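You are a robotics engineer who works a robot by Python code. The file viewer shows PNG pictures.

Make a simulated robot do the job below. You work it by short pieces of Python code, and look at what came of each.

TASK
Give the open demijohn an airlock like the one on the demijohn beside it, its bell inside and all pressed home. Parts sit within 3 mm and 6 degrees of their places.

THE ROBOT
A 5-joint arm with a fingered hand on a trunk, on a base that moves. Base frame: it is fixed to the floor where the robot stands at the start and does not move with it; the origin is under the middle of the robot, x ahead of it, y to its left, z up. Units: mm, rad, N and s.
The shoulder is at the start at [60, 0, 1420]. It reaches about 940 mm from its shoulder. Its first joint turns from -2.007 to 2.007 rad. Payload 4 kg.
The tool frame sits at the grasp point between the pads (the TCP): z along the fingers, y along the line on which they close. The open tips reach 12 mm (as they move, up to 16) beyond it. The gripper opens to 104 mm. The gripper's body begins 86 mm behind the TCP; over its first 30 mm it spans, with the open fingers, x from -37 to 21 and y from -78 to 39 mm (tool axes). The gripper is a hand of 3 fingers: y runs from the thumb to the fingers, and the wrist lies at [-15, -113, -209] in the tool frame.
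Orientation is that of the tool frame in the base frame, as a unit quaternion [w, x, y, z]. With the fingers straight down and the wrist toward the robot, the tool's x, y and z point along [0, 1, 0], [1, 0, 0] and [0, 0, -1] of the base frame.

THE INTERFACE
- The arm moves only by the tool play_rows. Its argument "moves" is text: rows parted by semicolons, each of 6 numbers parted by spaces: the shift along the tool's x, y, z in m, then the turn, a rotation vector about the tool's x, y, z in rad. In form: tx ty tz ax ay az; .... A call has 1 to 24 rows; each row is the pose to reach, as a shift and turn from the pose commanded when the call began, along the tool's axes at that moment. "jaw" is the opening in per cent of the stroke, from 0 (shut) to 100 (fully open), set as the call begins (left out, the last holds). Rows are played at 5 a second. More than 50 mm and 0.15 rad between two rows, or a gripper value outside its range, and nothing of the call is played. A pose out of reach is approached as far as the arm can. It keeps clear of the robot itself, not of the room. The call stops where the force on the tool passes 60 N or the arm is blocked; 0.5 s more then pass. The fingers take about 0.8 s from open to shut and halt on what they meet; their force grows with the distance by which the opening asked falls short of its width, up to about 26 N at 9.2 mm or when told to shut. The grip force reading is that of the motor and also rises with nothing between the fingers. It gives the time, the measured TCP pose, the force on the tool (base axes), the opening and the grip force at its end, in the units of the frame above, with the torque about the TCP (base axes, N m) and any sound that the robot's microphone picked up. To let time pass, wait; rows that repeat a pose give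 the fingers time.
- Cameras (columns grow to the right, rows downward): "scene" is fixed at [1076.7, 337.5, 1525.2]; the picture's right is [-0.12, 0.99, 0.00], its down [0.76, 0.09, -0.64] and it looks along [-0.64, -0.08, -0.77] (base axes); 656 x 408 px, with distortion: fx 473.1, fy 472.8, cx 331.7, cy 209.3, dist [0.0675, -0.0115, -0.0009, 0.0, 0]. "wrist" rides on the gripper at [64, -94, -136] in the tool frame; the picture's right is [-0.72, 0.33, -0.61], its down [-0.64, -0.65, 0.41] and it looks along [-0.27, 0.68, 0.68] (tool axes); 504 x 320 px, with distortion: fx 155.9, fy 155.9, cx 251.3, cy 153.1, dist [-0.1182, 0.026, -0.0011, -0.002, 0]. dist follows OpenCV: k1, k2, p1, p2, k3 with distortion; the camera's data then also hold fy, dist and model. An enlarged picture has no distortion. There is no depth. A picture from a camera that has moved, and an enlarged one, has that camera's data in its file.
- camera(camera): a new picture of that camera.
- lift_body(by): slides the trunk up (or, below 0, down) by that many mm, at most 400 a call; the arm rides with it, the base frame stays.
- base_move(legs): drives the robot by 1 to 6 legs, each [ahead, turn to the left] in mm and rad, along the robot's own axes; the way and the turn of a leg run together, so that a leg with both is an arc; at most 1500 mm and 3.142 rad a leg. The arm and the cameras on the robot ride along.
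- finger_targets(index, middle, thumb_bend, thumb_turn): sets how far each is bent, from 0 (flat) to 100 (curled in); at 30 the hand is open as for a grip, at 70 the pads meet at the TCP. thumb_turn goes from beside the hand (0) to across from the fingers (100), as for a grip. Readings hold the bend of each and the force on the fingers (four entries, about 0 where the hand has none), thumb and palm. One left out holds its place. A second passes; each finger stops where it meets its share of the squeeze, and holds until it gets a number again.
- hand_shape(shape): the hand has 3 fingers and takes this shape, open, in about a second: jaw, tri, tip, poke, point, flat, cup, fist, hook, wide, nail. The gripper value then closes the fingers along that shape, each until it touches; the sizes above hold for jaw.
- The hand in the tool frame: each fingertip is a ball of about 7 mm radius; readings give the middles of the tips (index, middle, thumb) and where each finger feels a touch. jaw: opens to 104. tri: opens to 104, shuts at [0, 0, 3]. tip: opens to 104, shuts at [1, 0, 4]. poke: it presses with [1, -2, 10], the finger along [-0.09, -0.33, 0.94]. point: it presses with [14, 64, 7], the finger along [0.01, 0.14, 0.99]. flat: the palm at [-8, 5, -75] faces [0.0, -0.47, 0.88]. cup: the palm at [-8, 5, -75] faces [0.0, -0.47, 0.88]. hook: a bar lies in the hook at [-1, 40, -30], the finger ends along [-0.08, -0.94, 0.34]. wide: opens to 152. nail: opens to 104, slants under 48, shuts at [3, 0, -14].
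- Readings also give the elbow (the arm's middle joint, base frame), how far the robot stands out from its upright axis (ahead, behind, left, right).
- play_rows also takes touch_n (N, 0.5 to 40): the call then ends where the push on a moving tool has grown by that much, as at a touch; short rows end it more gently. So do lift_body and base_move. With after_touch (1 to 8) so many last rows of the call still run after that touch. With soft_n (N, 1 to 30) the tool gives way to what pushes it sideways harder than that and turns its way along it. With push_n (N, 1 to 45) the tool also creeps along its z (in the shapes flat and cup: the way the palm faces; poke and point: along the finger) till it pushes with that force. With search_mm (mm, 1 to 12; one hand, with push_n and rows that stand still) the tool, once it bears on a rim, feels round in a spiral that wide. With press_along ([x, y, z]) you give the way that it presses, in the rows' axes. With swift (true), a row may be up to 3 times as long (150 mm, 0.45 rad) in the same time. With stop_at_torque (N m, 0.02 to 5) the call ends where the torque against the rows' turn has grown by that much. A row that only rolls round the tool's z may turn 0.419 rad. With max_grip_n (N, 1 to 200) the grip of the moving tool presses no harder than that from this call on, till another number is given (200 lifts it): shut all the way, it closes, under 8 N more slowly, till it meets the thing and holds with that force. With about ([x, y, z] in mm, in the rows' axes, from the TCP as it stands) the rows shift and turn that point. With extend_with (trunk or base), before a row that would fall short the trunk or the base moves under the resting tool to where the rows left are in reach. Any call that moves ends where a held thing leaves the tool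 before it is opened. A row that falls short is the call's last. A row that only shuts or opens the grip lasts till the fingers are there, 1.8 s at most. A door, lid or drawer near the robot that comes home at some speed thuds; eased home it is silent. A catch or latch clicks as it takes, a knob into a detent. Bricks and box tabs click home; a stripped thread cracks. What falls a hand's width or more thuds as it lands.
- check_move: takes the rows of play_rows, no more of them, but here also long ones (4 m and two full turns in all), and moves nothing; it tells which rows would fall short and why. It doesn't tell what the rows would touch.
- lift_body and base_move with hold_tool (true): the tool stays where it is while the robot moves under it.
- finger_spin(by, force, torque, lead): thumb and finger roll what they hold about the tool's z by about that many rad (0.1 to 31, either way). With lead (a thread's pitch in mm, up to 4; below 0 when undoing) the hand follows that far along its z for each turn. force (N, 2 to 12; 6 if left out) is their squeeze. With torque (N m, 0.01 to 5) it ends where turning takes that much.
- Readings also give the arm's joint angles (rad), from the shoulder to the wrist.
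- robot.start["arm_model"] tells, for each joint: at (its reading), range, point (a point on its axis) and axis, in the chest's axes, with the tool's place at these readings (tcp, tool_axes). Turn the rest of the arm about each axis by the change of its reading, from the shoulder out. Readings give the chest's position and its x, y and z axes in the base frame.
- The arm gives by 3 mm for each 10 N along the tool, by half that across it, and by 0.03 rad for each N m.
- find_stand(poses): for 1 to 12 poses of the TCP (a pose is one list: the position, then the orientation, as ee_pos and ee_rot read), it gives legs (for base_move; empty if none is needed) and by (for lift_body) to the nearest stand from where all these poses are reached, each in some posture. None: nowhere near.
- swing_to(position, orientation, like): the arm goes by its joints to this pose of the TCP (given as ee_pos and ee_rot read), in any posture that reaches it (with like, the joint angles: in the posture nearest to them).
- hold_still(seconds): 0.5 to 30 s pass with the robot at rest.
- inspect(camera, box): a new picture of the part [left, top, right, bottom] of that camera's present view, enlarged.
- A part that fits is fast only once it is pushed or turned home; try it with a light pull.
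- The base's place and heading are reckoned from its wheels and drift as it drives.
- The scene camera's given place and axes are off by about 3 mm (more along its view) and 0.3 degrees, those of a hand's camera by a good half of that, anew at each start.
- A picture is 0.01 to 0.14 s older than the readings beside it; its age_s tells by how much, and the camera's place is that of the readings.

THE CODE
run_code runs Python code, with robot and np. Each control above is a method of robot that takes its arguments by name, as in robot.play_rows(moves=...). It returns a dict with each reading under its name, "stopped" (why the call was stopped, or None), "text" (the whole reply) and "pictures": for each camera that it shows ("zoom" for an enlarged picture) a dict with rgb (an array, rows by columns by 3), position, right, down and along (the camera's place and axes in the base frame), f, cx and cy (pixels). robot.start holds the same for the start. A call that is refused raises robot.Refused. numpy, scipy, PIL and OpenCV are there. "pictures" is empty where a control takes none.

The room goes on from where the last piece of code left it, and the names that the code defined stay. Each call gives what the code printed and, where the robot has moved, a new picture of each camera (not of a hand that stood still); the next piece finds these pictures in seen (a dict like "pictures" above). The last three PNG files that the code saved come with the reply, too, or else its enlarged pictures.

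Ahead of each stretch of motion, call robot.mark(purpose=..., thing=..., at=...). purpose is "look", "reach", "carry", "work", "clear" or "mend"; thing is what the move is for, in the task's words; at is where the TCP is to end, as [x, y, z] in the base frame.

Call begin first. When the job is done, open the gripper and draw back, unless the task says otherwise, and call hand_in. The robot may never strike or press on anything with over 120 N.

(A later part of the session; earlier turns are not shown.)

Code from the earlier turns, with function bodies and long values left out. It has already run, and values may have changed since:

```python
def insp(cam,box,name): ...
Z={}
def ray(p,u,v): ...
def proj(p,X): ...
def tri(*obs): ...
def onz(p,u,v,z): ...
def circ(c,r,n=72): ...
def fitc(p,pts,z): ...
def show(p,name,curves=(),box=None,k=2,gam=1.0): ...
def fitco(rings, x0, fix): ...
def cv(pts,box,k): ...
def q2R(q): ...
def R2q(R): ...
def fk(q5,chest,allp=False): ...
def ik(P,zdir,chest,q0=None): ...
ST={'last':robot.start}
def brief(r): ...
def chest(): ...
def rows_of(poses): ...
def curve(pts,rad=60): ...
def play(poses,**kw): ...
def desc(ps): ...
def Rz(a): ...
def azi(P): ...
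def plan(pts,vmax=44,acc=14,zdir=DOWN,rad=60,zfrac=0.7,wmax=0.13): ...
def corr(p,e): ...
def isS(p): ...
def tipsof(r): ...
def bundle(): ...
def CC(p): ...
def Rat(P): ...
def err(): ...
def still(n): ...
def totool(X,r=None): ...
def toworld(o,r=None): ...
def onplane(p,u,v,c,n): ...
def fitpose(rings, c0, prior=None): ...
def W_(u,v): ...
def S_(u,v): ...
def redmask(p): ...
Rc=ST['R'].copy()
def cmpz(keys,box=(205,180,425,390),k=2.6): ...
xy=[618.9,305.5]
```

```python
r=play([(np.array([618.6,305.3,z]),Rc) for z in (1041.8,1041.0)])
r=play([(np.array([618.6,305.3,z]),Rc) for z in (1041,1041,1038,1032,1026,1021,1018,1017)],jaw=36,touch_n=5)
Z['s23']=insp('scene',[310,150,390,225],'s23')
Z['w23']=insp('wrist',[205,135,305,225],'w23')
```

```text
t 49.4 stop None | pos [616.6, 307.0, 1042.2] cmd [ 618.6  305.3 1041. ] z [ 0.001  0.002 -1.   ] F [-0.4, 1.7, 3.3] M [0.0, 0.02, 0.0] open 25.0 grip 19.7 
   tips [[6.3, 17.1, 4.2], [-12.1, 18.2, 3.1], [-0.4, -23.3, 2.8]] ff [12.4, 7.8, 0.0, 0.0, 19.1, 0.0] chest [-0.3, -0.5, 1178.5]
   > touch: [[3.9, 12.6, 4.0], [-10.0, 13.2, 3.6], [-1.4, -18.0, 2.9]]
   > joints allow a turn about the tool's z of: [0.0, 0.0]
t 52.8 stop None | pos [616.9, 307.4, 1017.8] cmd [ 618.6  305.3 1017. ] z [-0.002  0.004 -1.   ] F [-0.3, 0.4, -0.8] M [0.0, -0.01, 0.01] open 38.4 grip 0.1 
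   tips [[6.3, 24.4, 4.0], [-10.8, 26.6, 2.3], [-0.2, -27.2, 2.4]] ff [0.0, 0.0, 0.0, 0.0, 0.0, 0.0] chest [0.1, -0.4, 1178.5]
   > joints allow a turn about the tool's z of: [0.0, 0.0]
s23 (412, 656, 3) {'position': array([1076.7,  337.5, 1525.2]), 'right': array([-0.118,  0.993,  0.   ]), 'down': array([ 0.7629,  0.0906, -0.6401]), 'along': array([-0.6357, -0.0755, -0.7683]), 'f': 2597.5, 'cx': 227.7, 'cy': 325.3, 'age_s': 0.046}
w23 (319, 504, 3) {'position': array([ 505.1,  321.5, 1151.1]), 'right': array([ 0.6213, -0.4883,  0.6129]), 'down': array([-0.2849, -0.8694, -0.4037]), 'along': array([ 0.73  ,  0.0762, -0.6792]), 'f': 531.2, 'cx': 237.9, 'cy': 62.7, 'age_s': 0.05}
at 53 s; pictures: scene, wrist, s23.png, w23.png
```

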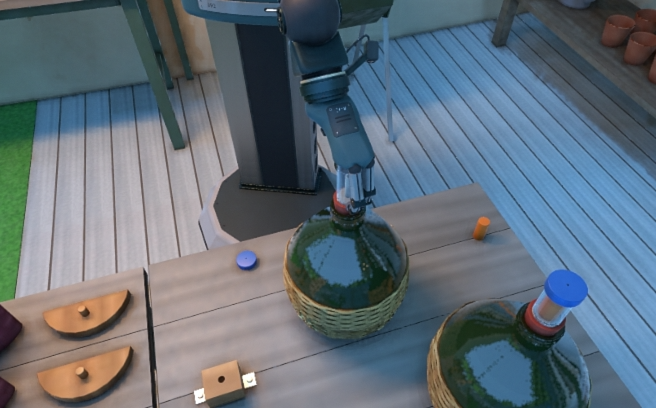

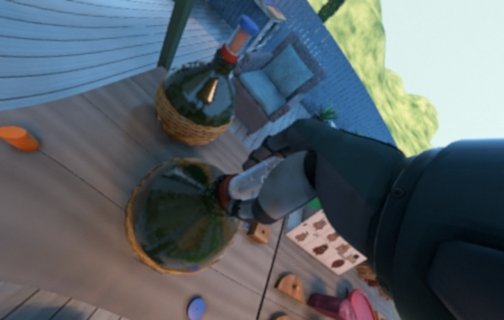

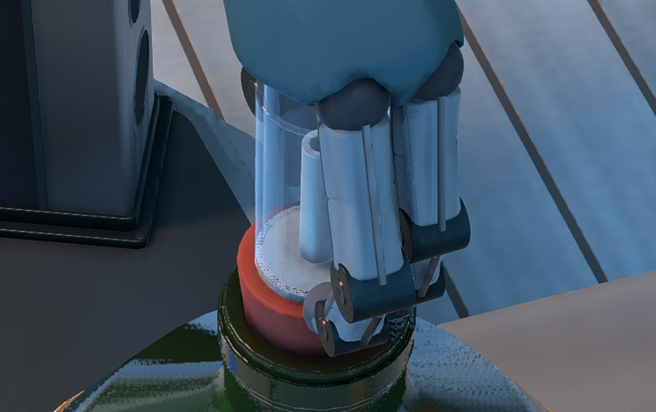

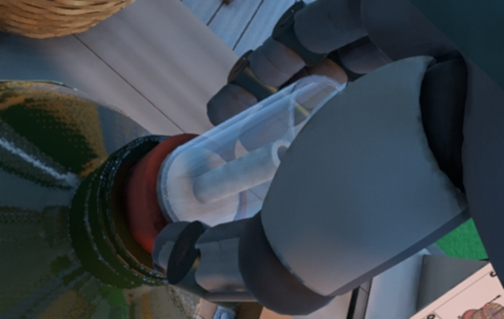

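```python
r=play(still(1),jaw=0,max_grip_n=5)
r=play([(np.array([618.6,305.3,z]),Rc) for z in (1015,1012,1009,1006,1004,1002,1002,1002)])
Z['s24']=insp('scene',[310,150,390,225],'s24')
Z['w24']=insp('wrist',[205,135,305,225],'w24')
```

```text
t 54.1 stop None | pos [616.8, 307.5, 1017.7] cmd [ 618.6  305.3 1017. ] z [-0.002  0.004 -1.   ] F [0.9, 0.3, 0.5] M [-0.03, -0.01, 0.01] open 28.6 grip 4.6 
   tips [[5.8, 20.8, 3.3], [-11.0, 21.6, 3.5], [0.1, -22.2, 2.9]] ff [2.6, 1.7, 0.0, 0.0, 4.7, 0.1] chest [0.1, -0.4, 1178.5]
   > mean force: [-0.02, -0.07, 0.09]
   > touch: [[3.9, 15.4, 3.9], [-7.6, 17.2, 4.0], [0.3, -16.5, 3.7]]
   > joints allow a turn about the tool's z of: [0.0, 0.0]
t 55.8 stop None | pos [617.4, 307.4, 1011.2] cmd [ 618.6  305.3 1002. ] z [ 0.015  0.01  -1.   ] F [-3.8, 0.7, 19.9] M [0.08, -0.14, 0.04] open 27.9 grip 5.0 
   tips [[6.0, 17.9, 3.4], [-11.3, 19.4, 3.5], [-0.8, -22.6, 3.3]] ff [10.2, 6.3, 0.0, 0.1, 7.6, 0.0] chest [-1.8, -1.6, 1178.8]
   > mean force: [-3.07, -0.74, 18.28]
   > touch: [[1.8, 18.6, 8.7], [-8.8, 17.2, 8.5], [-0.5, -18.5, 3.1]]
   > joints allow a turn about the tool's z of: [0.0, 0.0]
   > heard: snap
s24 (412, 656, 3) {'position': array([1076.7,  337.5, 1525.2]), 'right': array([-0.118,  0.993,  0.   ]), 'down': array([ 0.7629,  0.0906, -0.6401]), 'along': array([-0.6357, -0.0755, -0.7683]), 'f': 2597.5, 'cx': 227.7, 'cy': 325.3, 'age_s': 0.085}
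w24 (319, 504, 3) {'position': array([ 502.1,  321.3, 1145.6]), 'right': array([ 0.6123, -0.4927,  0.6183]), 'down': array([-0.2784, -0.8663, -0.4147]), 'along': array([ 0.7399,  0.0818, -0.6677]), 'f': 531.2, 'cx': 237.9, 'cy': 62.7, 'age_s': 0.021}
at 56 s; pictures: scene, wrist, s24.png, w24.png
```

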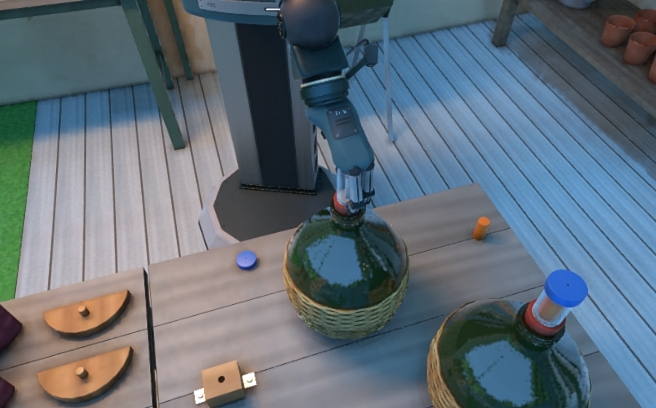

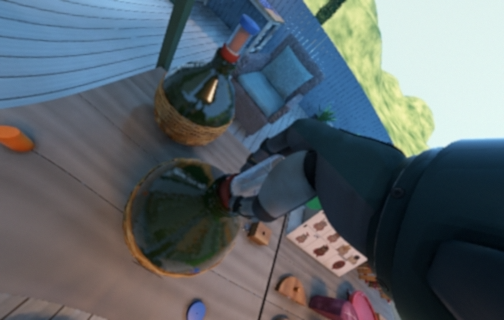

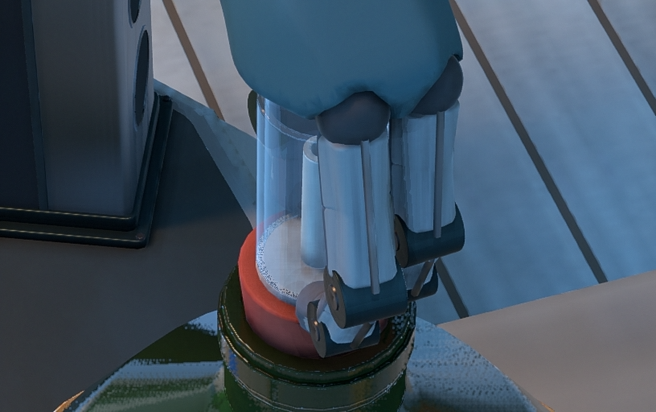

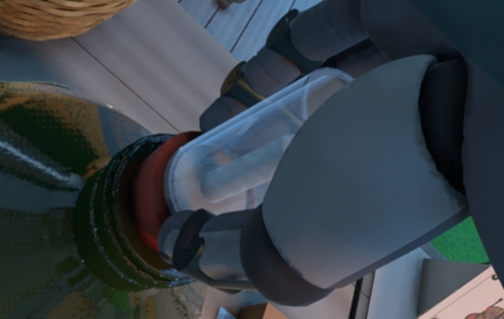

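```python
robot.mark(purpose='clear',thing='airlock body',at=[618,306,1100])
r=play([(np.array([618.6,305.3,z]),Rc) for z in (1005,1008,1010)])
r=play(still(1),jaw=50)
print(r['text'].count('heard'))
```

```text
t 56.6 stop None | pos [617.3, 307.4, 1012.2] cmd [ 618.6  305.3 1010. ] z [ 0.005  0.004 -1.   ] F [-2.5, -0.5, 5.9] M [0.01, -0.03, 0.0] open 27.6 grip 5.0 
   tips [[6.1, 19.0, 4.0], [-10.4, 20.5, 4.0], [-0.8, -22.6, 3.3]] ff [3.1, 3.5, 0.0, 0.1, 5.3, 0.1] chest [-0.5, -0.6, 1179.9]
   > touch: [[3.2, 15.1, 3.9], [-8.4, 16.6, 7.4], [0.1, -16.7, 2.9]]
   > joints allow a turn about the tool's z of: [0.0, 0.0]
t 58.8 stop None | pos [616.1, 306.3, 1013.2] cmd [ 618.6  305.3 1010. ] z [ 0.005  0.004 -1.   ] F [0.0, -0.1, -1.2] M [-0.02, -0.01, -0.03] open 51.6 grip 0.1 
   tips [[5.5, 33.1, 4.1], [-10.7, 32.6, 4.5], [0.3, -33.9, 2.7]] ff [0.0, 0.1, 0.0, 0.1, 0.1, 0.0] chest [0.5, 0.9, 1179.5]
   > mean force: [-0.6, -0.26, 0.17]
   > joints allow a turn about the tool's z of: [0.0, 0.0]
0
at 59 s; pictures: scene, wrist
```

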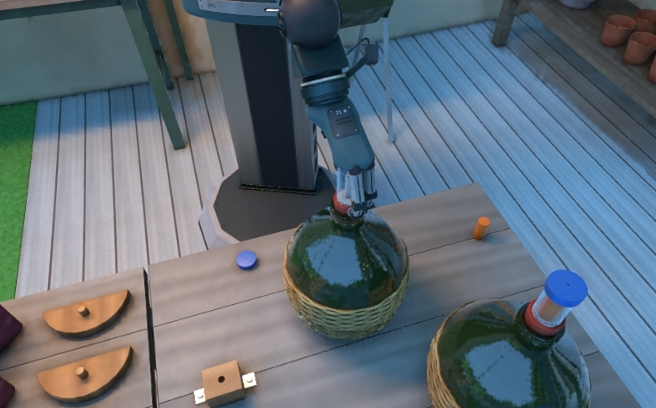

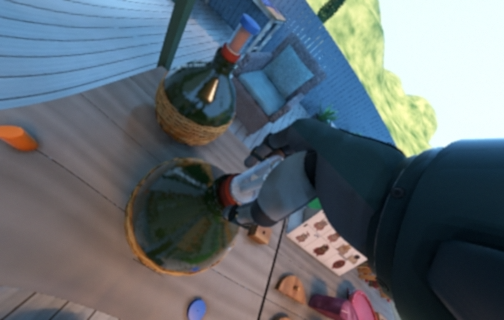

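```python
ST['P']=np.array([618.0,305.3,1013.0]);P0=ST['P']
BELL=np.array([433.7,574.5,753.0]);Rg=Rat(BELL);G=BELL+Rg@np.array([2.0,0.5,0])
robot.mark(purpose='reach',thing='bell',at=[G[0],G[1],751])
ps=plan([[P0[0],P0[1],1125],[480,520,1040],[G[0]+1,G[1],870],[G[0]+1,G[1],795]],rad=45,acc=12)
desc(ps)
r=play(ps)
Z['w25']=insp('wrist',[195,160,265,220],'w25')
Z['s25']=insp('scene',[310,140,390,225],'s25')
Z['s25b']=insp('scene',[445,175,525,250],'s25b')
```

```text
[ 618.   305.3 1019.9] 6.9 0.001
[ 618.   305.3 1038.1] 18.3 0.0
[ 618.   305.3 1067.8] 29.7 0.0
[ 613.9  311.6 1107.4] 40.2 0.012
[ 592.6  344.8 1109.4] 39.4 0.062
[ 571.1  378.2 1096.1] 41.9 0.063
[ 549.6  411.6 1082.9] 41.9 0.062
[ 528.2  445.1 1069.7] 41.9 0.061
[ 506.7  478.5 1056.4] 41.9 0.06
[ 486.2  509.7 1038. ] 41.6 0.055
[ 470.8  531.  1005.8] 41.6 0.038
[460.1 543.9 967.4] 41.9 0.024
[449.5 556.6 928.9] 41.9 0.024
[439.6 568.5 890. ] 41.9 0.022
[434.2 575.  849.8] 41.1 0.012
[433.3 576.  820.1] 29.7 0.002
[433.3 576.  801.9] 18.3 0.0
[433.3 576.  795. ] 6.9 0.0
t 62.7 stop None | pos [431.4, 577.5, 792.0] cmd [433.3 576.  795. ] z [-0.006  0.002 -1.   ] F [0.0, -0.8, -0.7] M [0.0, -0.03, 0.01] open 52.0 grip 0.1 
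   tips [[5.5, 33.1, 4.1], [-10.7, 32.6, 4.5], [0.3, -33.9, 2.7]] ff [0.0, 0.0, 0.0, 0.1, 0.0, 0.0] chest [0.5, 1.0, 1179.5]
   > joints allow a turn about the tool's z of: [0.0, 0.0]
w25 (319, 504, 3) {'position': array([326.4, 536.9, 928.1]), 'right': array([ 0.781 , -0.1389,  0.6089]), 'down': array([ 0.1567, -0.9002, -0.4063]), 'along': array([ 0.6046,  0.4127, -0.6813]), 'f': 794.8, 'cx': 364.4, 'cy': -35.3, 'age_s': 0.036}
s25 (412, 656, 3) {'position': array([1076.7,  337.5, 1525.2]), 'right': array([-0.118,  0.993,  0.   ]), 'down': array([ 0.7629,  0.0906, -0.6401]), 'along': array([-0.6357, -0.0755, -0.7683]), 'f': 2294.0, 'cx': 239.4, 'cy': 335.4, 'age_s': 0.099}
s25b (412, 656, 3) {'position': array([1076.7,  337.5, 1525.2]), 'right': array([-0.118,  0.993,  0.   ]), 'down': array([ 0.7629,  0.0906, -0.6401]), 'along': array([-0.6357, -0.0755, -0.7683]), 'f': 2606.0, 'cx': -509.4, 'cy': 188.0, 'age_s': 0.099}
at 63 s; pictures: scene, wrist, w25.png, s25.png, s25b.png
```

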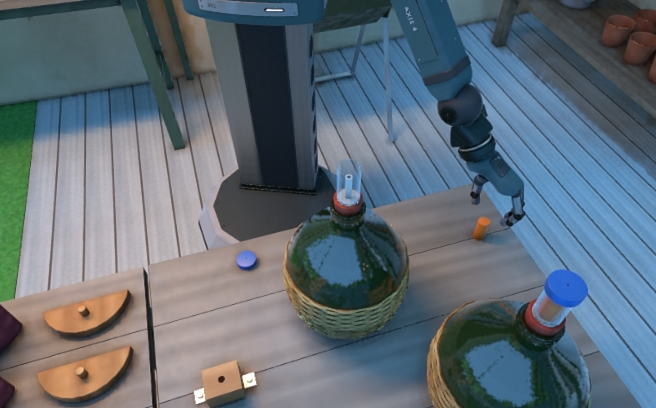

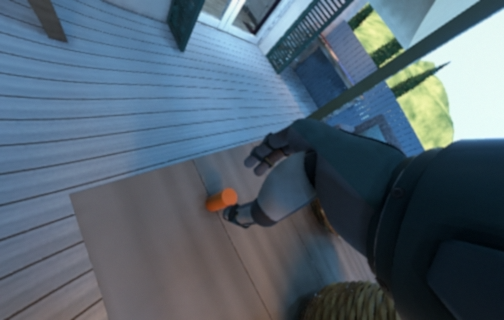

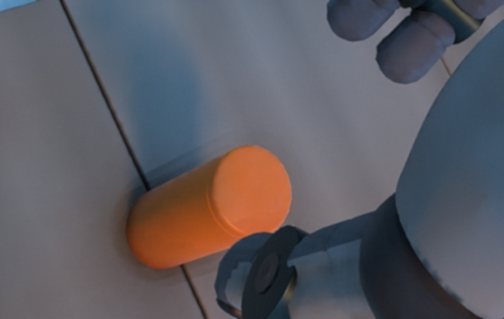

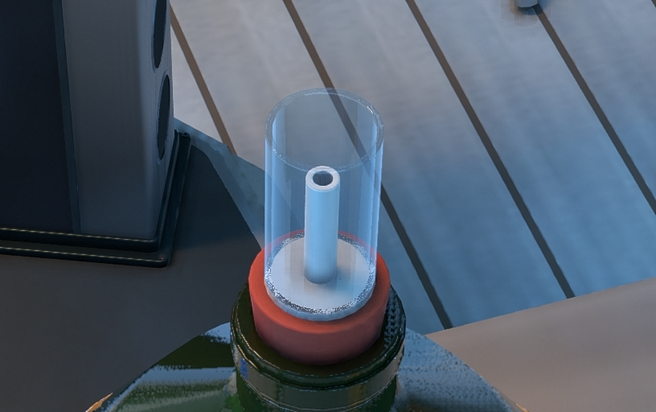

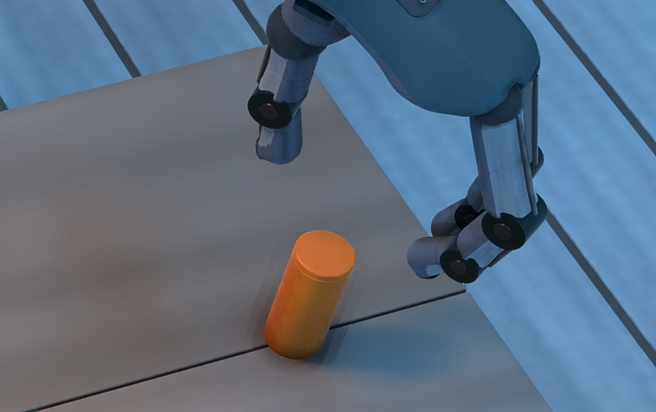

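```python
X,e=tri((CC(Z['w25']),252,191),(CC(Z['s25b']),325,254.5));print(X,e)
Xw=onz(CC(Z['w25']),252,191,753);print(Xw)
A=(X+Xw)/2;A[2]=750.5;Rg=Rat(A)
G=A+Rg@np.array([2.2,-0.3,0]);e=err();print(G,e)
e=e*[.8,.8,.5]
ps=plan([G-e+[0,0,22],G-e],vmax=18,acc=7,rad=15)
r=play(ps,jaw=38)
print('axis in tool',totool(A))
Z['w26']=insp('wrist',[205,150,285,220],'w26')
Z['s26']=insp('scene',[450,190,520,250],'s26')
```

```text
[433.9 574.2 752.4] [0.6, 0.6]
[433.44444185 573.5297502  753.        ]
[431.68649635 574.85830246 750.5       ] [-1.92984722  1.45964895 -3.        ]
t 64.0 stop None | pos [430.5, 576.8, 749.4] cmd [433.2 573.7 752. ] z [-0.006  0.002 -1.   ] F [0.3, -0.1, -0.9] M [0.02, -0.02, -0.02] open 38.9 grip 0.0 
   tips [[5.9, 27.2, 3.4], [-10.8, 26.8, 4.5], [0.0, -26.9, 2.5]] ff [0.0, 0.0, 0.0, 0.0, 0.1, 0.0] chest [0.5, 1.1, 1179.5]
   > joints allow a turn about the tool's z of: [0.0, 0.0]
axis in tool [-4.27096526 -0.62033297 -1.12338174]
w26 (319, 504, 3) {'position': array([326. , 535.9, 885. ]), 'right': array([ 0.7806, -0.1371,  0.6098]), 'down': array([ 0.1581, -0.9006, -0.4048]), 'along': array([ 0.6048,  0.4124, -0.6813]), 'f': 687.7, 'cx': 280.2, 'cy': 13.5, 'age_s': 0.032}
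s26 (412, 656, 3) {'position': array([1076.7,  337.5, 1525.2]), 'right': array([-0.118,  0.993,  0.   ]), 'down': array([ 0.7629,  0.0906, -0.6401]), 'along': array([-0.6357, -0.0755, -0.7683]), 'f': 3258.4, 'cx': -719.3, 'cy': 132.1, 'age_s': 0.062}
at 64 s; pictures: scene, wrist, w26.png, s26.png
```

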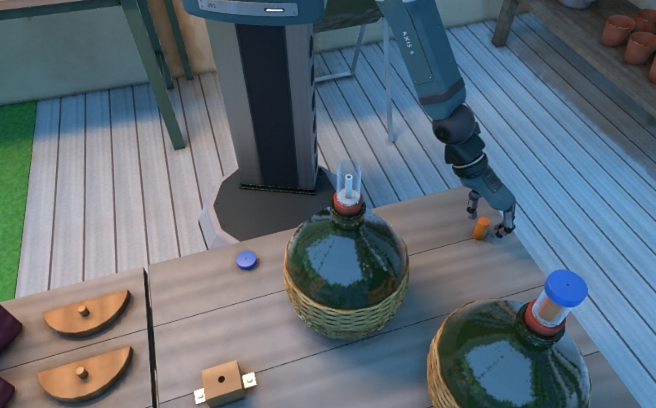

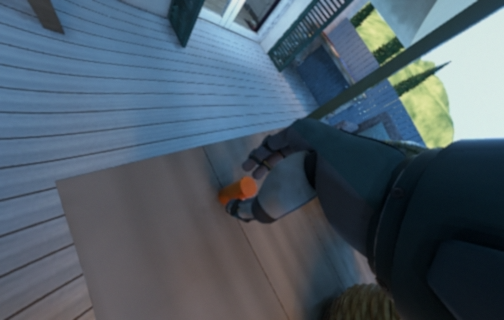

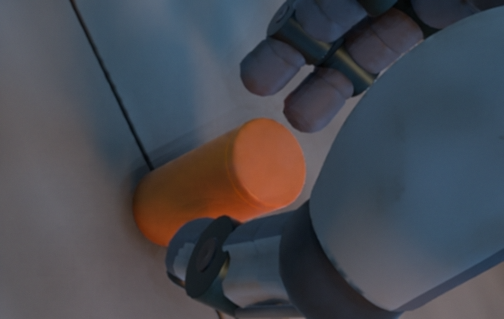

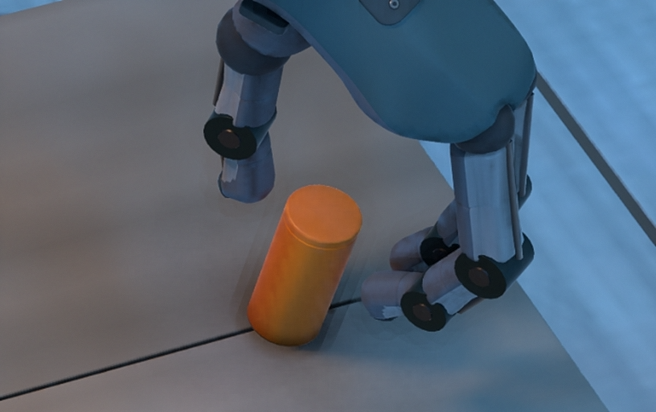

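```python
X,e=tri((CC(Z['w26']),269.5,163),(CC(Z['s26']),324,214));o=totool(X);print(X,e,o)
dt=np.array([o[0]+2.3,o[1]-0.2,0]);P1=ST['P']+ST['R']@dt+[0,0,0.8];print(dt)
r=play([(P1,Rat(P1))])
r=play(still(1),jaw=0,max_grip_n=7.5)
Z['w27']=insp('wrist',[205,150,285,220],'w27')
Z['s27']=insp('scene',[450,190,520,250],'s27')
```

```text
[433.2 574.9 752.2] [0.0, 0.0] [-3.28524958 -0.03861872 -2.81880183]
[-0.98524958 -0.23861872  0.        ]
t 64.5 stop None | pos [431.6, 576.1, 750.2] cmd [433.9 572.9 752.8] z [-0.004  0.001 -1.   ] F [-0.1, -0.9, -0.6] M [0.02, -0.01, -0.01] open 38.9 grip 0.0 
   tips [[5.9, 27.2, 3.4], [-10.8, 26.8, 4.5], [0.0, -26.9, 2.5]] ff [0.1, 0.1, 0.1, 0.1, 0.0, 0.1] chest [0.4, 0.9, 1179.5]
   > joints allow a turn about the tool's z of: [0.0, 0.0]
t 65.8 stop None | pos [431.6, 576.1, 750.1] cmd [433.9 572.9 752.8] z [-0.004  0.001 -1.   ] F [-0.3, 0.6, 0.7] M [-0.01, 0.04, 0.01] open 15.0 grip 7.4 
   tips [[6.0, 14.6, 4.1], [-11.3, 15.1, 4.6], [0.1, -15.4, 3.4]] ff [2.8, 2.4, 0.0, 0.1, 5.0, 0.0] chest [0.5, 1.0, 1179.5]
   > mean force: [-0.02, 0.04, 0.16]
   > touch: [[4.0, 9.7, 4.0], [-9.6, 9.8, 4.6], [-1.3, -9.7, 3.2]]
   > joints allow a turn about the tool's z of: [0.0, 0.0]
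w27 (319, 504, 3) {'position': array([326.4, 535. , 886.8]), 'right': array([ 0.7802, -0.14  ,  0.6097]), 'down': array([ 0.156 , -0.9003, -0.4063]), 'along': array([ 0.6058,  0.4121, -0.6806]), 'f': 687.7, 'cx': 280.2, 'cy': 13.5, 'age_s': 0.044}
s27 (412, 656, 3) {'position': array([1076.7,  337.5, 1525.2]), 'right': array([-0.118,  0.993,  0.   ]), 'down': array([ 0.7629,  0.0906, -0.6401]), 'along': array([-0.6357, -0.0755, -0.7683]), 'f': 3258.4, 'cx': -719.3, 'cy': 132.1, 'age_s': 0.074}
at 66 s; pictures: scene, wrist, w27.png, s27.png
```

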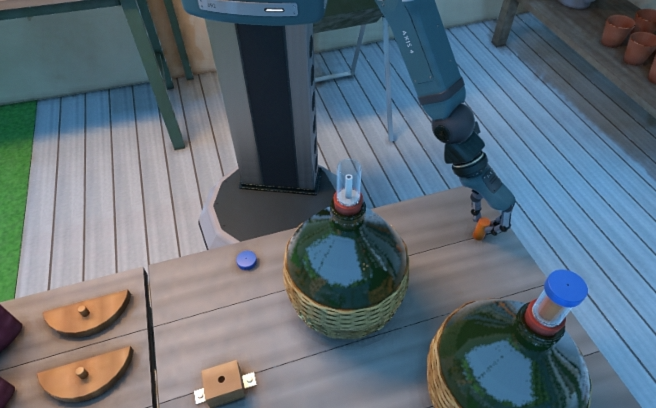

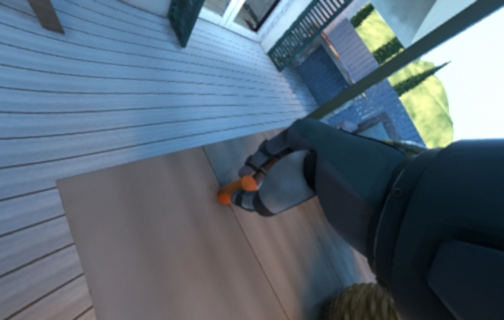

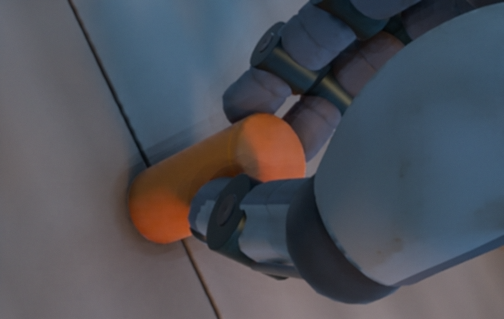

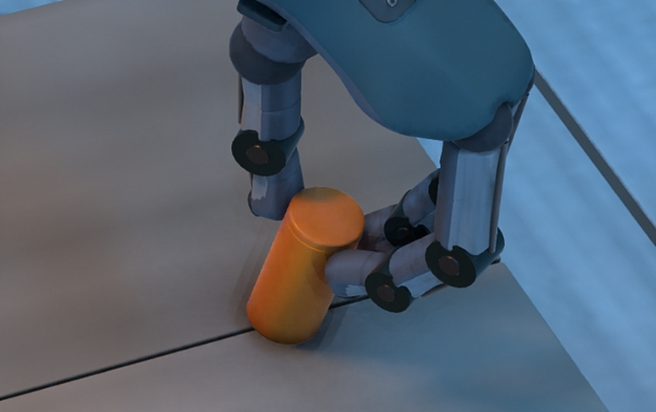

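```python
RIM=np.array([617.8,304.6,1066.0])
Rn=Rat(RIM);G=RIM+[0,0,62]-Rn@np.array([-2.3,0,0]);print(G)
robot.mark(purpose='carry',thing='bell',at=[G[0],G[1],1078])
P0=ST['P']
ps=plan([[P0[0],P0[1],900],[520,450,1150],[G[0]-10,G[1]+17,1155],G+[2,-1.5,0.5]],rad=90,acc=11)
desc(ps)
r=play(ps)
Z['w28']=insp('wrist',[190,160,270,220],'w28')
Z['s28']=insp('scene',[320,110,385,210],'s28')
show(Z['w28'],'a',k=2.5,gam=.8)
show(Z['s28'],'b',box=[220,0,440,412],k=3,gam=.9)
```

```text
[ 616.74796639  306.64529345 1128.        ]
[433.9 572.9 759.2] 6.4 0.0
[433.9 572.9 776.1] 17.0 0.0
[433.9 572.9 803.7] 27.6 0.0
[434.8 571.7 841.9] 38.2 0.002
[438.7 566.2 883.8] 42.4 0.009
[445.8 556.  924.4] 42.4 0.017
[455.9 541.6 962.9] 42.4 0.025
[468.2 524.  999.5] 42.4 0.031
[ 480.7  506.1 1035.9] 42.5 0.032
[ 493.3  488.2 1072.3] 42.5 0.033
[ 507.6  467.6 1106.5] 42.4 0.038
[ 526.2  440.8 1133.5] 42.3 0.05
[ 548.4  408.5 1149.2] 42.3 0.061
[ 572.3  373.8 1152.7] 42.3 0.066
[ 593.8  342.3 1150. ] 38.2 0.06
[ 608.7  320.4 1142.6] 27.5 0.042
[ 616.5  308.7 1133.3] 16.9 0.022
[ 618.7  305.1 1128.5] 6.4 0.007
t 69.9 stop None | pos [618.8, 308.4, 1124.5] cmd [ 618.7  305.1 1128.5] z [-0.002  0.001 -1.   ] F [-0.4, 0.2, 0.3] M [0.05, 0.0, -0.02] open 15.0 grip 7.6 
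   tips [[6.0, 14.6, 4.1], [-11.3, 15.1, 4.6], [0.1, -15.4, 3.4]] ff [4.1, 3.0, 0.0, 0.1, 6.6, 0.1] chest [0.5, 0.9, 1179.5]
   > touch: [[4.4, 9.2, 2.9], [-9.7, 10.1, 2.7], [-1.6, -9.7, 2.9]]
   > joints allow a turn about the tool's z of: [0.0, 0.0]
w28 (319, 504, 3) {'position': array([ 506.5,  322. , 1260.9]), 'right': array([ 0.6228, -0.4881,  0.6115]), 'down': array([-0.287 , -0.8696, -0.4019]), 'along': array([ 0.7278,  0.0747, -0.6816]), 'f': 791.8, 'cx': 364.9, 'cy': -35.1, 'age_s': 0.033}
s28 (412, 656, 3) {'position': array([1076.7,  337.5, 1525.2]), 'right': array([-0.118,  0.993,  0.   ]), 'down': array([ 0.7629,  0.0906, -0.6401]), 'along': array([-0.6357, -0.0755, -0.7683]), 'f': 1951.8, 'cx': 242.2, 'cy': 408.5, 'age_s': 0.096}
at 70 s; pictures: scene, wrist, s28.png, a.png, b.png
```

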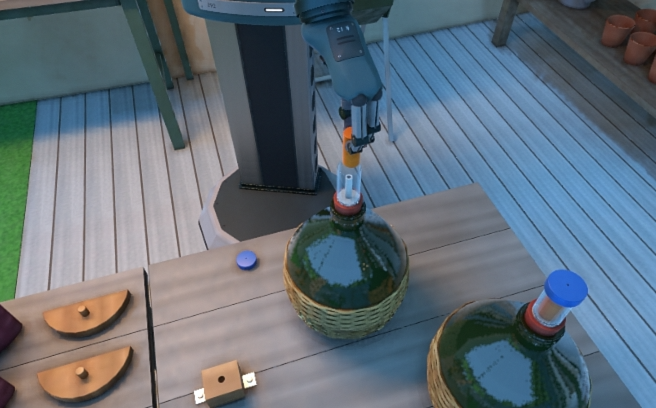

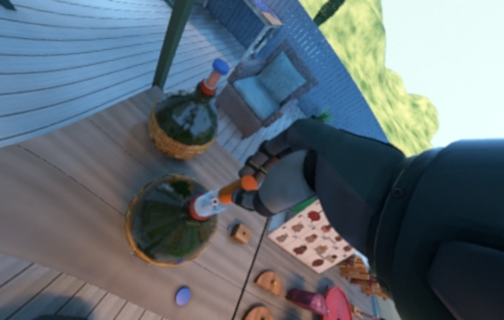

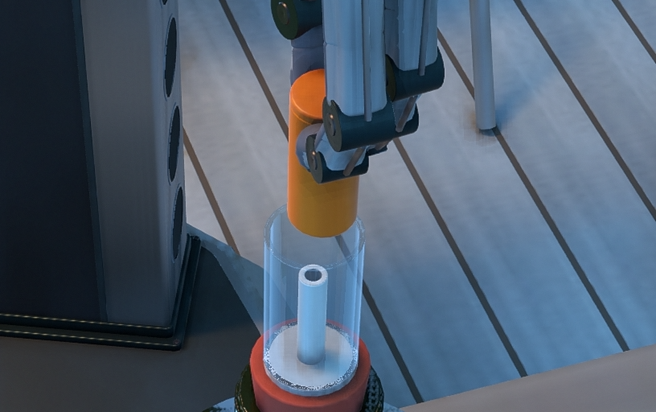

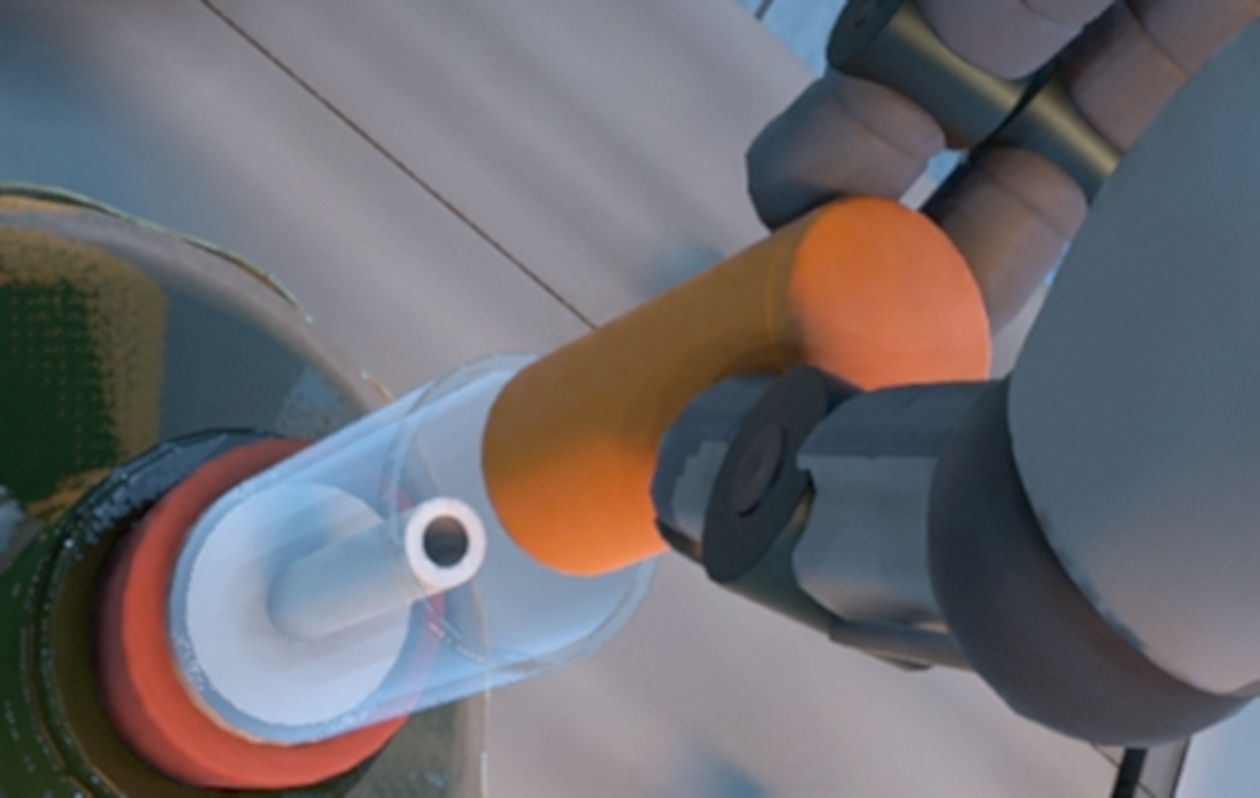

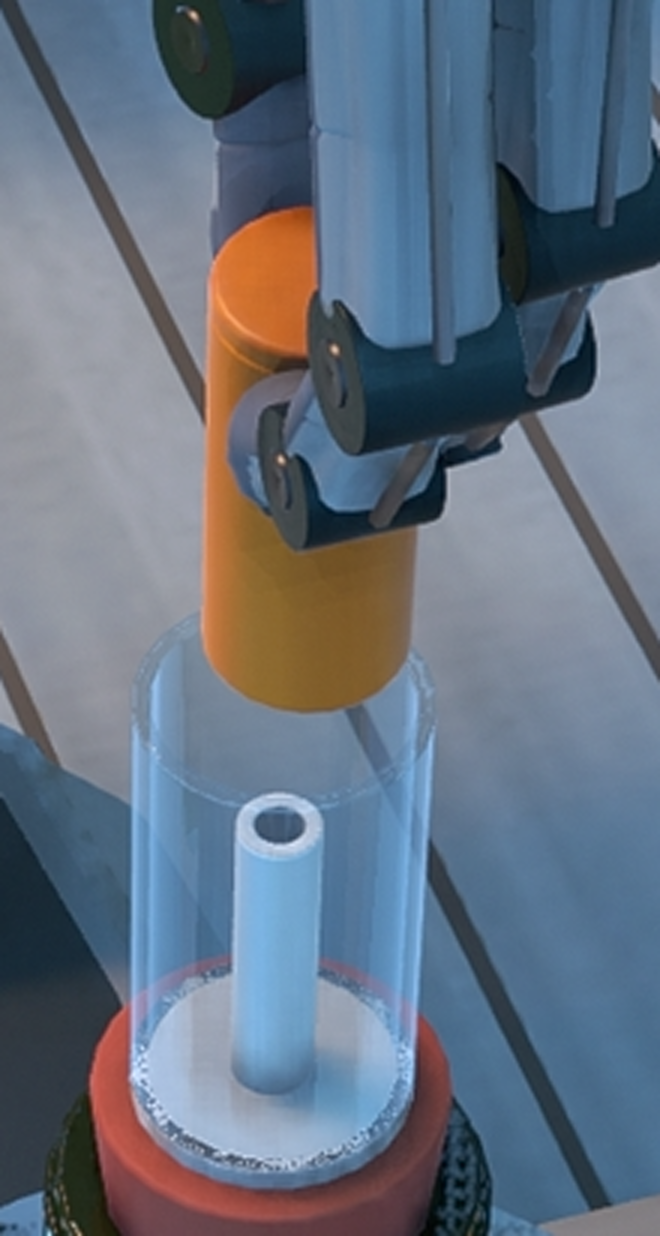

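```python
w,sc=CC(Z['w28']),CC(Z['s28'])
bw=[0,0];bs=[220,0]
tube,e=tri((w,*cv([(446,542)],bw,2.5)[0]),(sc,*cv([(280,825)],bs,3)[0]));print('tube',tube,e)
c,n=fitpose([(w,cv([(865,196),(920,210),(965,260),(989,330),(985,378),(820,213),(792,270),(800,335)],bw,2.5),0,11.5),
(w,cv([(520,373),(492,408),(482,460),(495,515),(535,558),(585,576)],bw,2.5),52,11.5),
(sc,cv([(305,208),(255,218),(215,255),(210,290),(235,335),(290,360)],bs,3),0,11.5),
(sc,cv([(203,645),(220,678),(260,703),(310,711),(360,703),(398,678),(411,645)],bs,3),52,11.5)],toworld(np.array([-2.3,0,-2.3])))
print('bottom',c-52*n)
rim,_=fitpose([(w,cv([(520,352),(455,368),(405,420),(385,490),(400,570),(450,640),(520,672),(590,655),(640,600),(655,565)],bw,2.5),0,17),
(sc,cv([(195,612),(150,650),(132,705),(150,755),(200,792),(330,803),(390,780),(428,735),(436,695),(420,655)],bs,3),0,17)],RIM)
```

```text
tube [ 617.9  304.3 1046. ] [0.4, 0.4]
top [ 620.9  306.8 1129.4] axis [0.038 0.002 0.999] tilt 2.2 rms 0.38
bottom [ 618.91732827  306.68094657 1077.40030834]
top [ 618.   304.5 1066.3] axis [ 0.017 -0.031  0.999] tilt 2.0 rms 0.28
at 70 s; pictures: none, as the robot has not moved
```

```python
P0=ST['P'].copy();d=np.array([-1.5,-2.3,0])
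ps=[(P0+d*min(1,h/7)-[0,0,h],Rat(P0+d)) for h in (3,7,12,17,22,27,32,37,41,44,45)]
r=play(ps,touch_n=3)
Z['w29']=insp('wrist',[205,155,285,220],'w29')
Z['s29']=insp('scene',[320,125,385,215],'s29')
```

```text
t 72.6 stop None | pos [617.2, 304.2, 1080.0] cmd [ 617.2  302.8 1083.5] z [-0.003 -0.001 -1.   ] F [-0.1, -0.2, -0.7] M [-0.01, -0.03, 0.01] open 15.0 grip 7.5 
   tips [[6.0, 14.6, 4.1], [-11.3, 15.1, 4.6], [0.1, -15.4, 3.4]] ff [4.1, 3.0, 0.1, 0.0, 6.7, 0.1] chest [0.5, 0.8, 1179.5]
   > touch: [[3.9, 9.3, 3.6], [-9.4, 10.0, 3.1], [-0.5, -9.4, 3.4]]
   > joints allow a turn about the tool's z of: [0.0, 0.0]
w29 (319, 504, 3) {'position': array([ 502.6,  318. , 1217.8]), 'right': array([ 0.6217, -0.4882,  0.6125]), 'down': array([-0.2882, -0.8697, -0.4005]), 'along': array([ 0.7282,  0.0725, -0.6815]), 'f': 738.6, 'cx': 282.4, 'cy': -9.1, 'age_s': 0.025}
s29 (412, 656, 3) {'position': array([1076.7,  337.5, 1525.2]), 'right': array([-0.118,  0.993,  0.   ]), 'down': array([ 0.7629,  0.0906, -0.6401]), 'along': array([-0.6357, -0.0755, -0.7683]), 'f': 2167.3, 'cx': 232.7, 'cy': 385.5, 'age_s': 0.055}
at 73 s; pictures: scene, wrist, w29.png, s29.png
```

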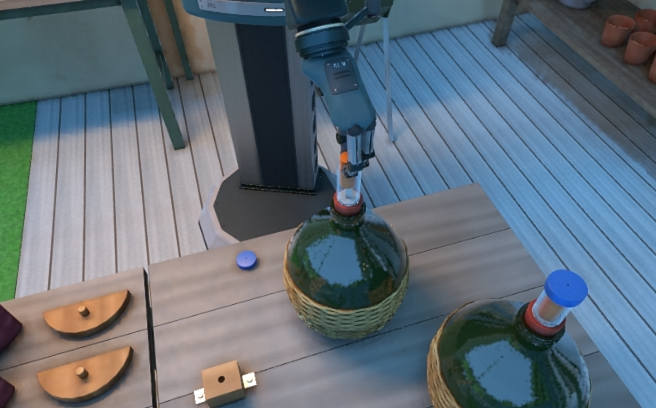

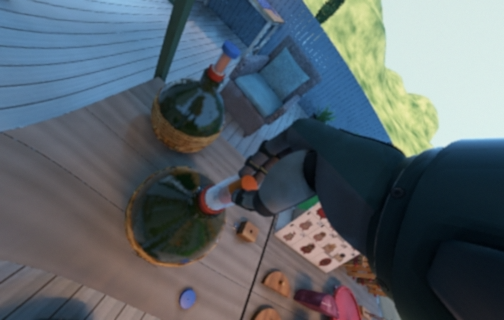

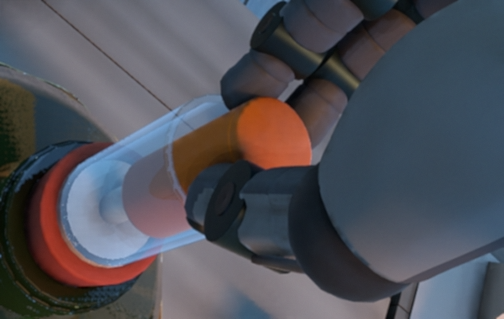

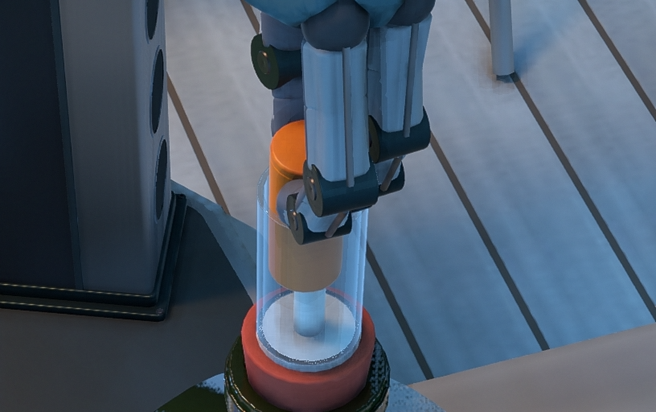

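```python
robot.mark(purpose='clear',thing='bell',at=[617.2,304.2,1080])
r=play(still(1),jaw=32)
Z['w30']=insp('wrist',[195,160,275,225],'w30')
Z['s30']=insp('scene',[320,135,385,215],'s30')
```

```text
t 73.7 stop None | pos [617.1, 304.5, 1079.7] cmd [ 617.2  302.8 1083.5] z [-0.003 -0.001 -1.   ] F [-1.0, -0.8, 0.1] M [0.02, 0.03, -0.01] open 32.4 grip 0.1 
   tips [[5.7, 22.1, 4.0], [-11.0, 24.3, 4.1], [-0.6, -24.8, 2.1]] ff [0.1, 0.1, 0.0, 0.0, 0.0, 0.1] chest [0.4, 0.9, 1179.5]
   > mean force: [0.04, 0.08, -0.2]
   > joints allow a turn about the tool's z of: [0.0, 0.0]
w30 (319, 504, 3) {'position': array([ 502.6,  318.3, 1217.5]), 'right': array([ 0.6218, -0.4881,  0.6124]), 'down': array([-0.2881, -0.8697, -0.4006]), 'along': array([ 0.7282,  0.0727, -0.6815]), 'f': 730.9, 'cx': 331.6, 'cy': -32.5, 'age_s': 0.039}
s30 (412, 656, 3) {'position': array([1076.7,  337.5, 1525.2]), 'right': array([-0.118,  0.993,  0.   ]), 'down': array([ 0.7629,  0.0906, -0.6401]), 'along': array([-0.6357, -0.0755, -0.7683]), 'f': 2438.8, 'cx': 220.8, 'cy': 382.2, 'age_s': 0.068}
at 74 s; pictures: scene, wrist, w30.png, s30.png
```

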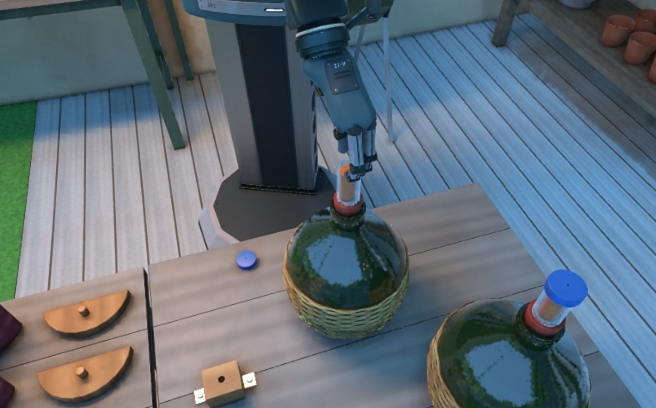

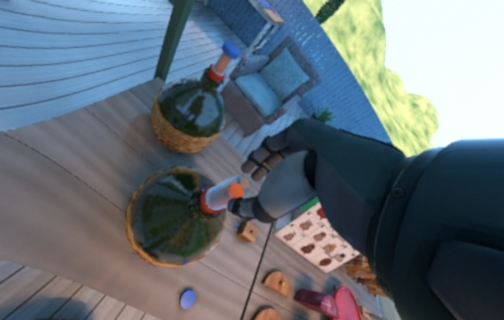

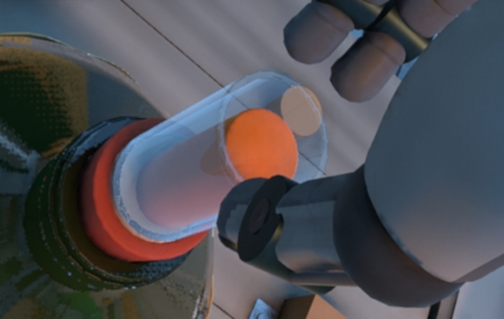

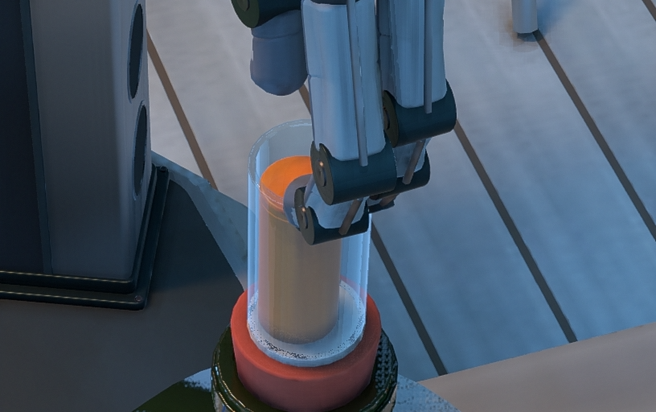

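```python
Z['w31']=insp('wrist',[200,170,255,218],'w31')
Z['s31']=insp('scene',[330,155,368,210],'s31')
show(Z['w31'],'a',k=2.5,gam=.8)
show(Z['s31'],'b',box=[210,0,440,412],k=3,gam=.9)
```

```text
w31 (319, 504, 3) {'position': array([ 502.6,  318.3, 1217.5]), 'right': array([ 0.6218, -0.4881,  0.6124]), 'down': array([-0.2881, -0.8697, -0.4006]), 'along': array([ 0.7282,  0.0727, -0.6815]), 'f': 988.4, 'cx': 407.6, 'cy': -107.2, 'age_s': 0.039}
s31 (412, 656, 3) {'position': array([1076.7,  337.5, 1525.2]), 'right': array([-0.118,  0.993,  0.   ]), 'down': array([ 0.7629,  0.0906, -0.6401]), 'along': array([-0.6357, -0.0755, -0.7683]), 'f': 3542.7, 'cx': 198.6, 'cy': 406.0, 'age_s': 0.068}
at 74 s; pictures: s31.png, a.png, b.png
```

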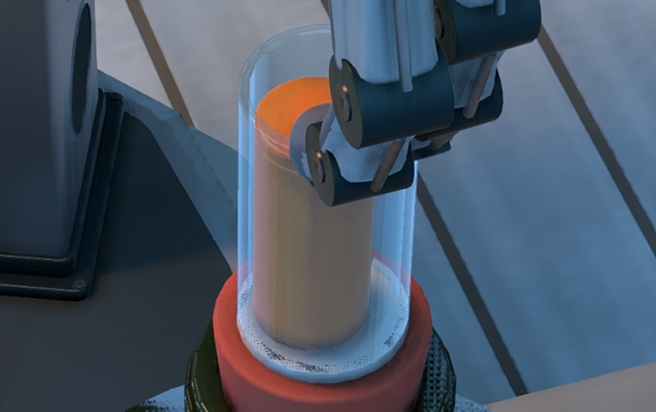

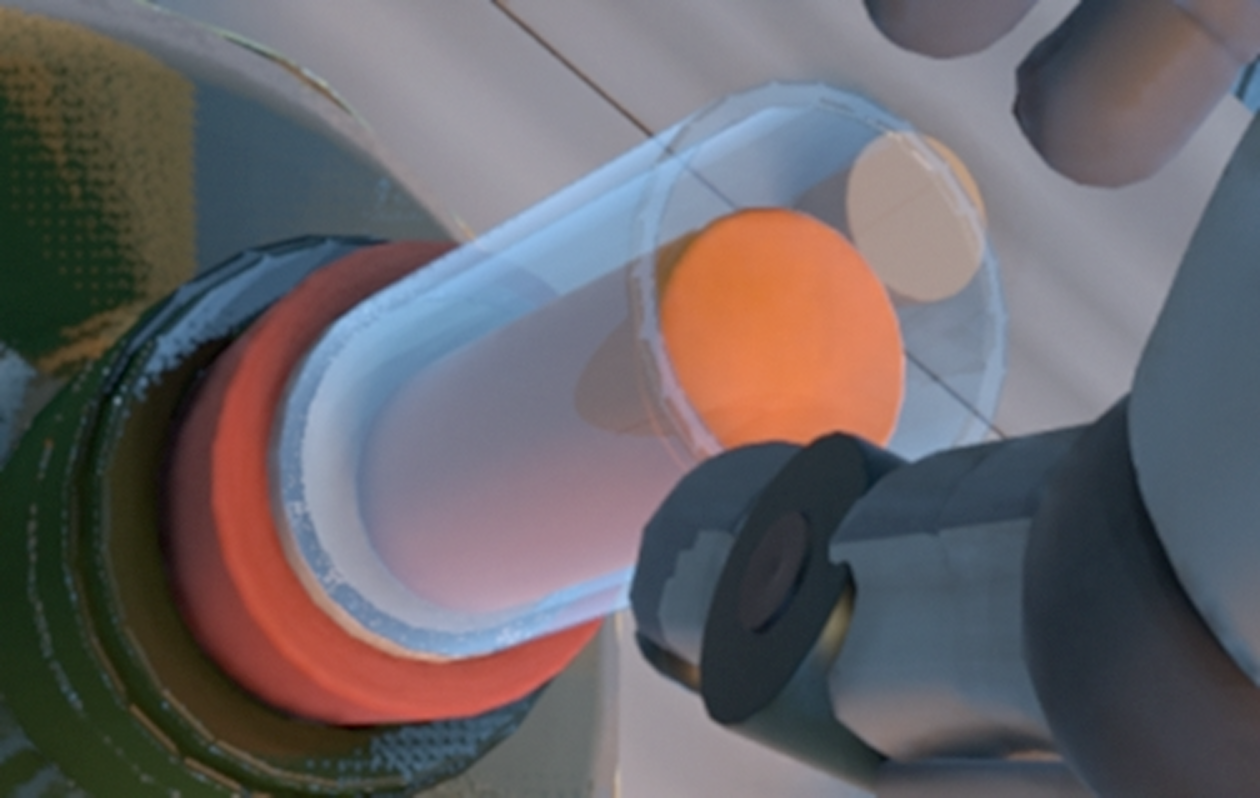

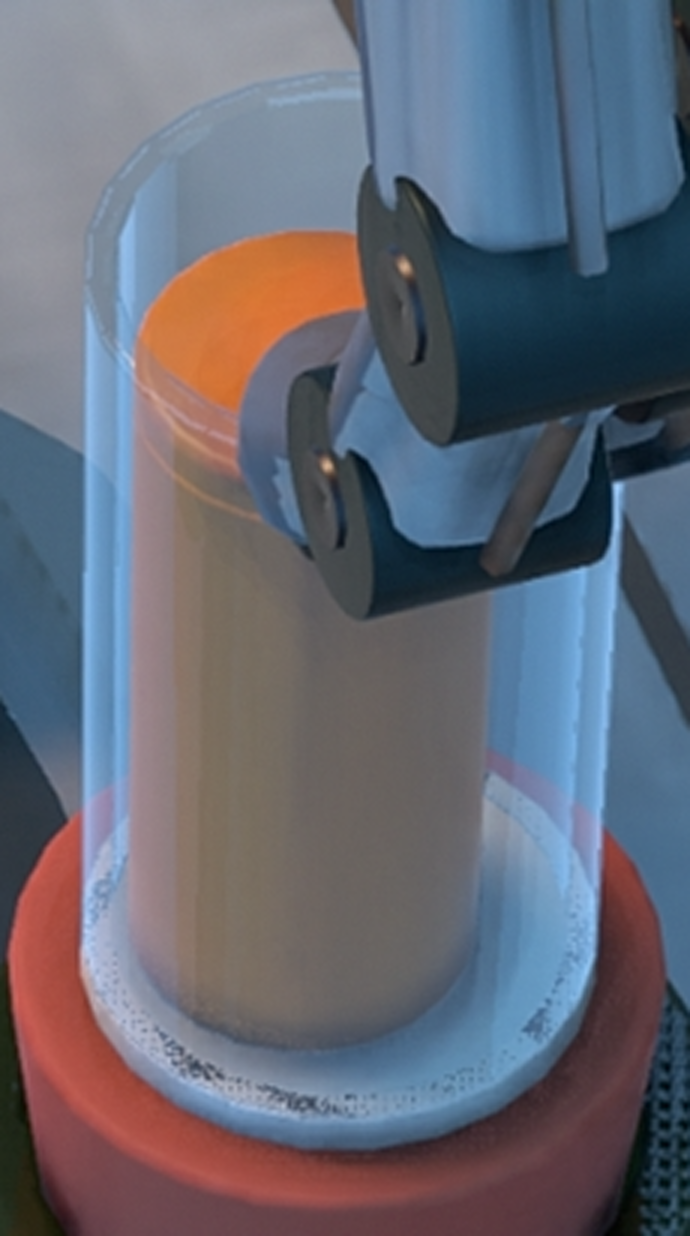

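```python
w,sc=CC(Z['w31']),CC(Z['s31']);bs=[210,0]
cb,nb=fitpose([(w,cv([(770,208),(825,225),(880,285),(906,365),(893,435),(715,222),(672,270),(662,330),(690,410)],bw,2.5),0,11.5),
(w,cv([(400,390),(365,440),(358,495),(380,560),(425,600),(480,614)],bw,2.5),52,11.5),
(sc,cv([(355,233),(300,231),(230,246),(170,283),(138,340),(145,405),(190,455),(240,478)],bs,3),0,11.5),
(sc,cv([(130,930),(150,985),(210,1030),(300,1050),(390,1035),(450,990),(478,935)],bs,3),52,11.5)],[617,302,1057])
cr,nrm=fitpose([(w,cv([(790,82),(870,100),(950,170),(998,270),(1007,350),(985,430),(720,100),(660,160),(630,270),(640,370),(690,460)],bw,2.5),0,17),
(w,cv([(335,325),(290,385),(272,470),(290,560),(350,630),(440,660),(500,650)],bw,2.5),64,17),
(sc,cv([(350,70),(260,82),(170,120),(105,180),(84,260),(100,345),(150,415)],bs,3),0,17),
(sc,cv([(80,950),(95,1025),(160,1100),(250,1140),(340,1149),(440,1132),(530,1085),(585,1020),(598,950)],bs,3),64,17)],RIM)
for h in (0,26,52):
    p=cb-nb*h;q=cr-nrm*((cr-p)@nrm);print(h,(p-q).round(1),np.linalg.norm(p-q).round(1),'z',p[2].round(1))
```

```text
top [ 617.9  301.6 1057.3] axis [ 0.003 -0.     1.   ] tilt 0.1 rms 0.6
top [ 617.4  303.7 1065.4] axis [-0.005 -0.003  1.   ] tilt 0.3 rms 0.53
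0 [ 0.5 -2.2 -0. ] 2.2 z 1057.3
26 [ 0.3 -2.2 -0. ] 2.3 z 1031.3
52 [ 0.1 -2.3 -0. ] 2.3 z 1005.3
at 74 s; pictures: none, as the robot has not moved
```

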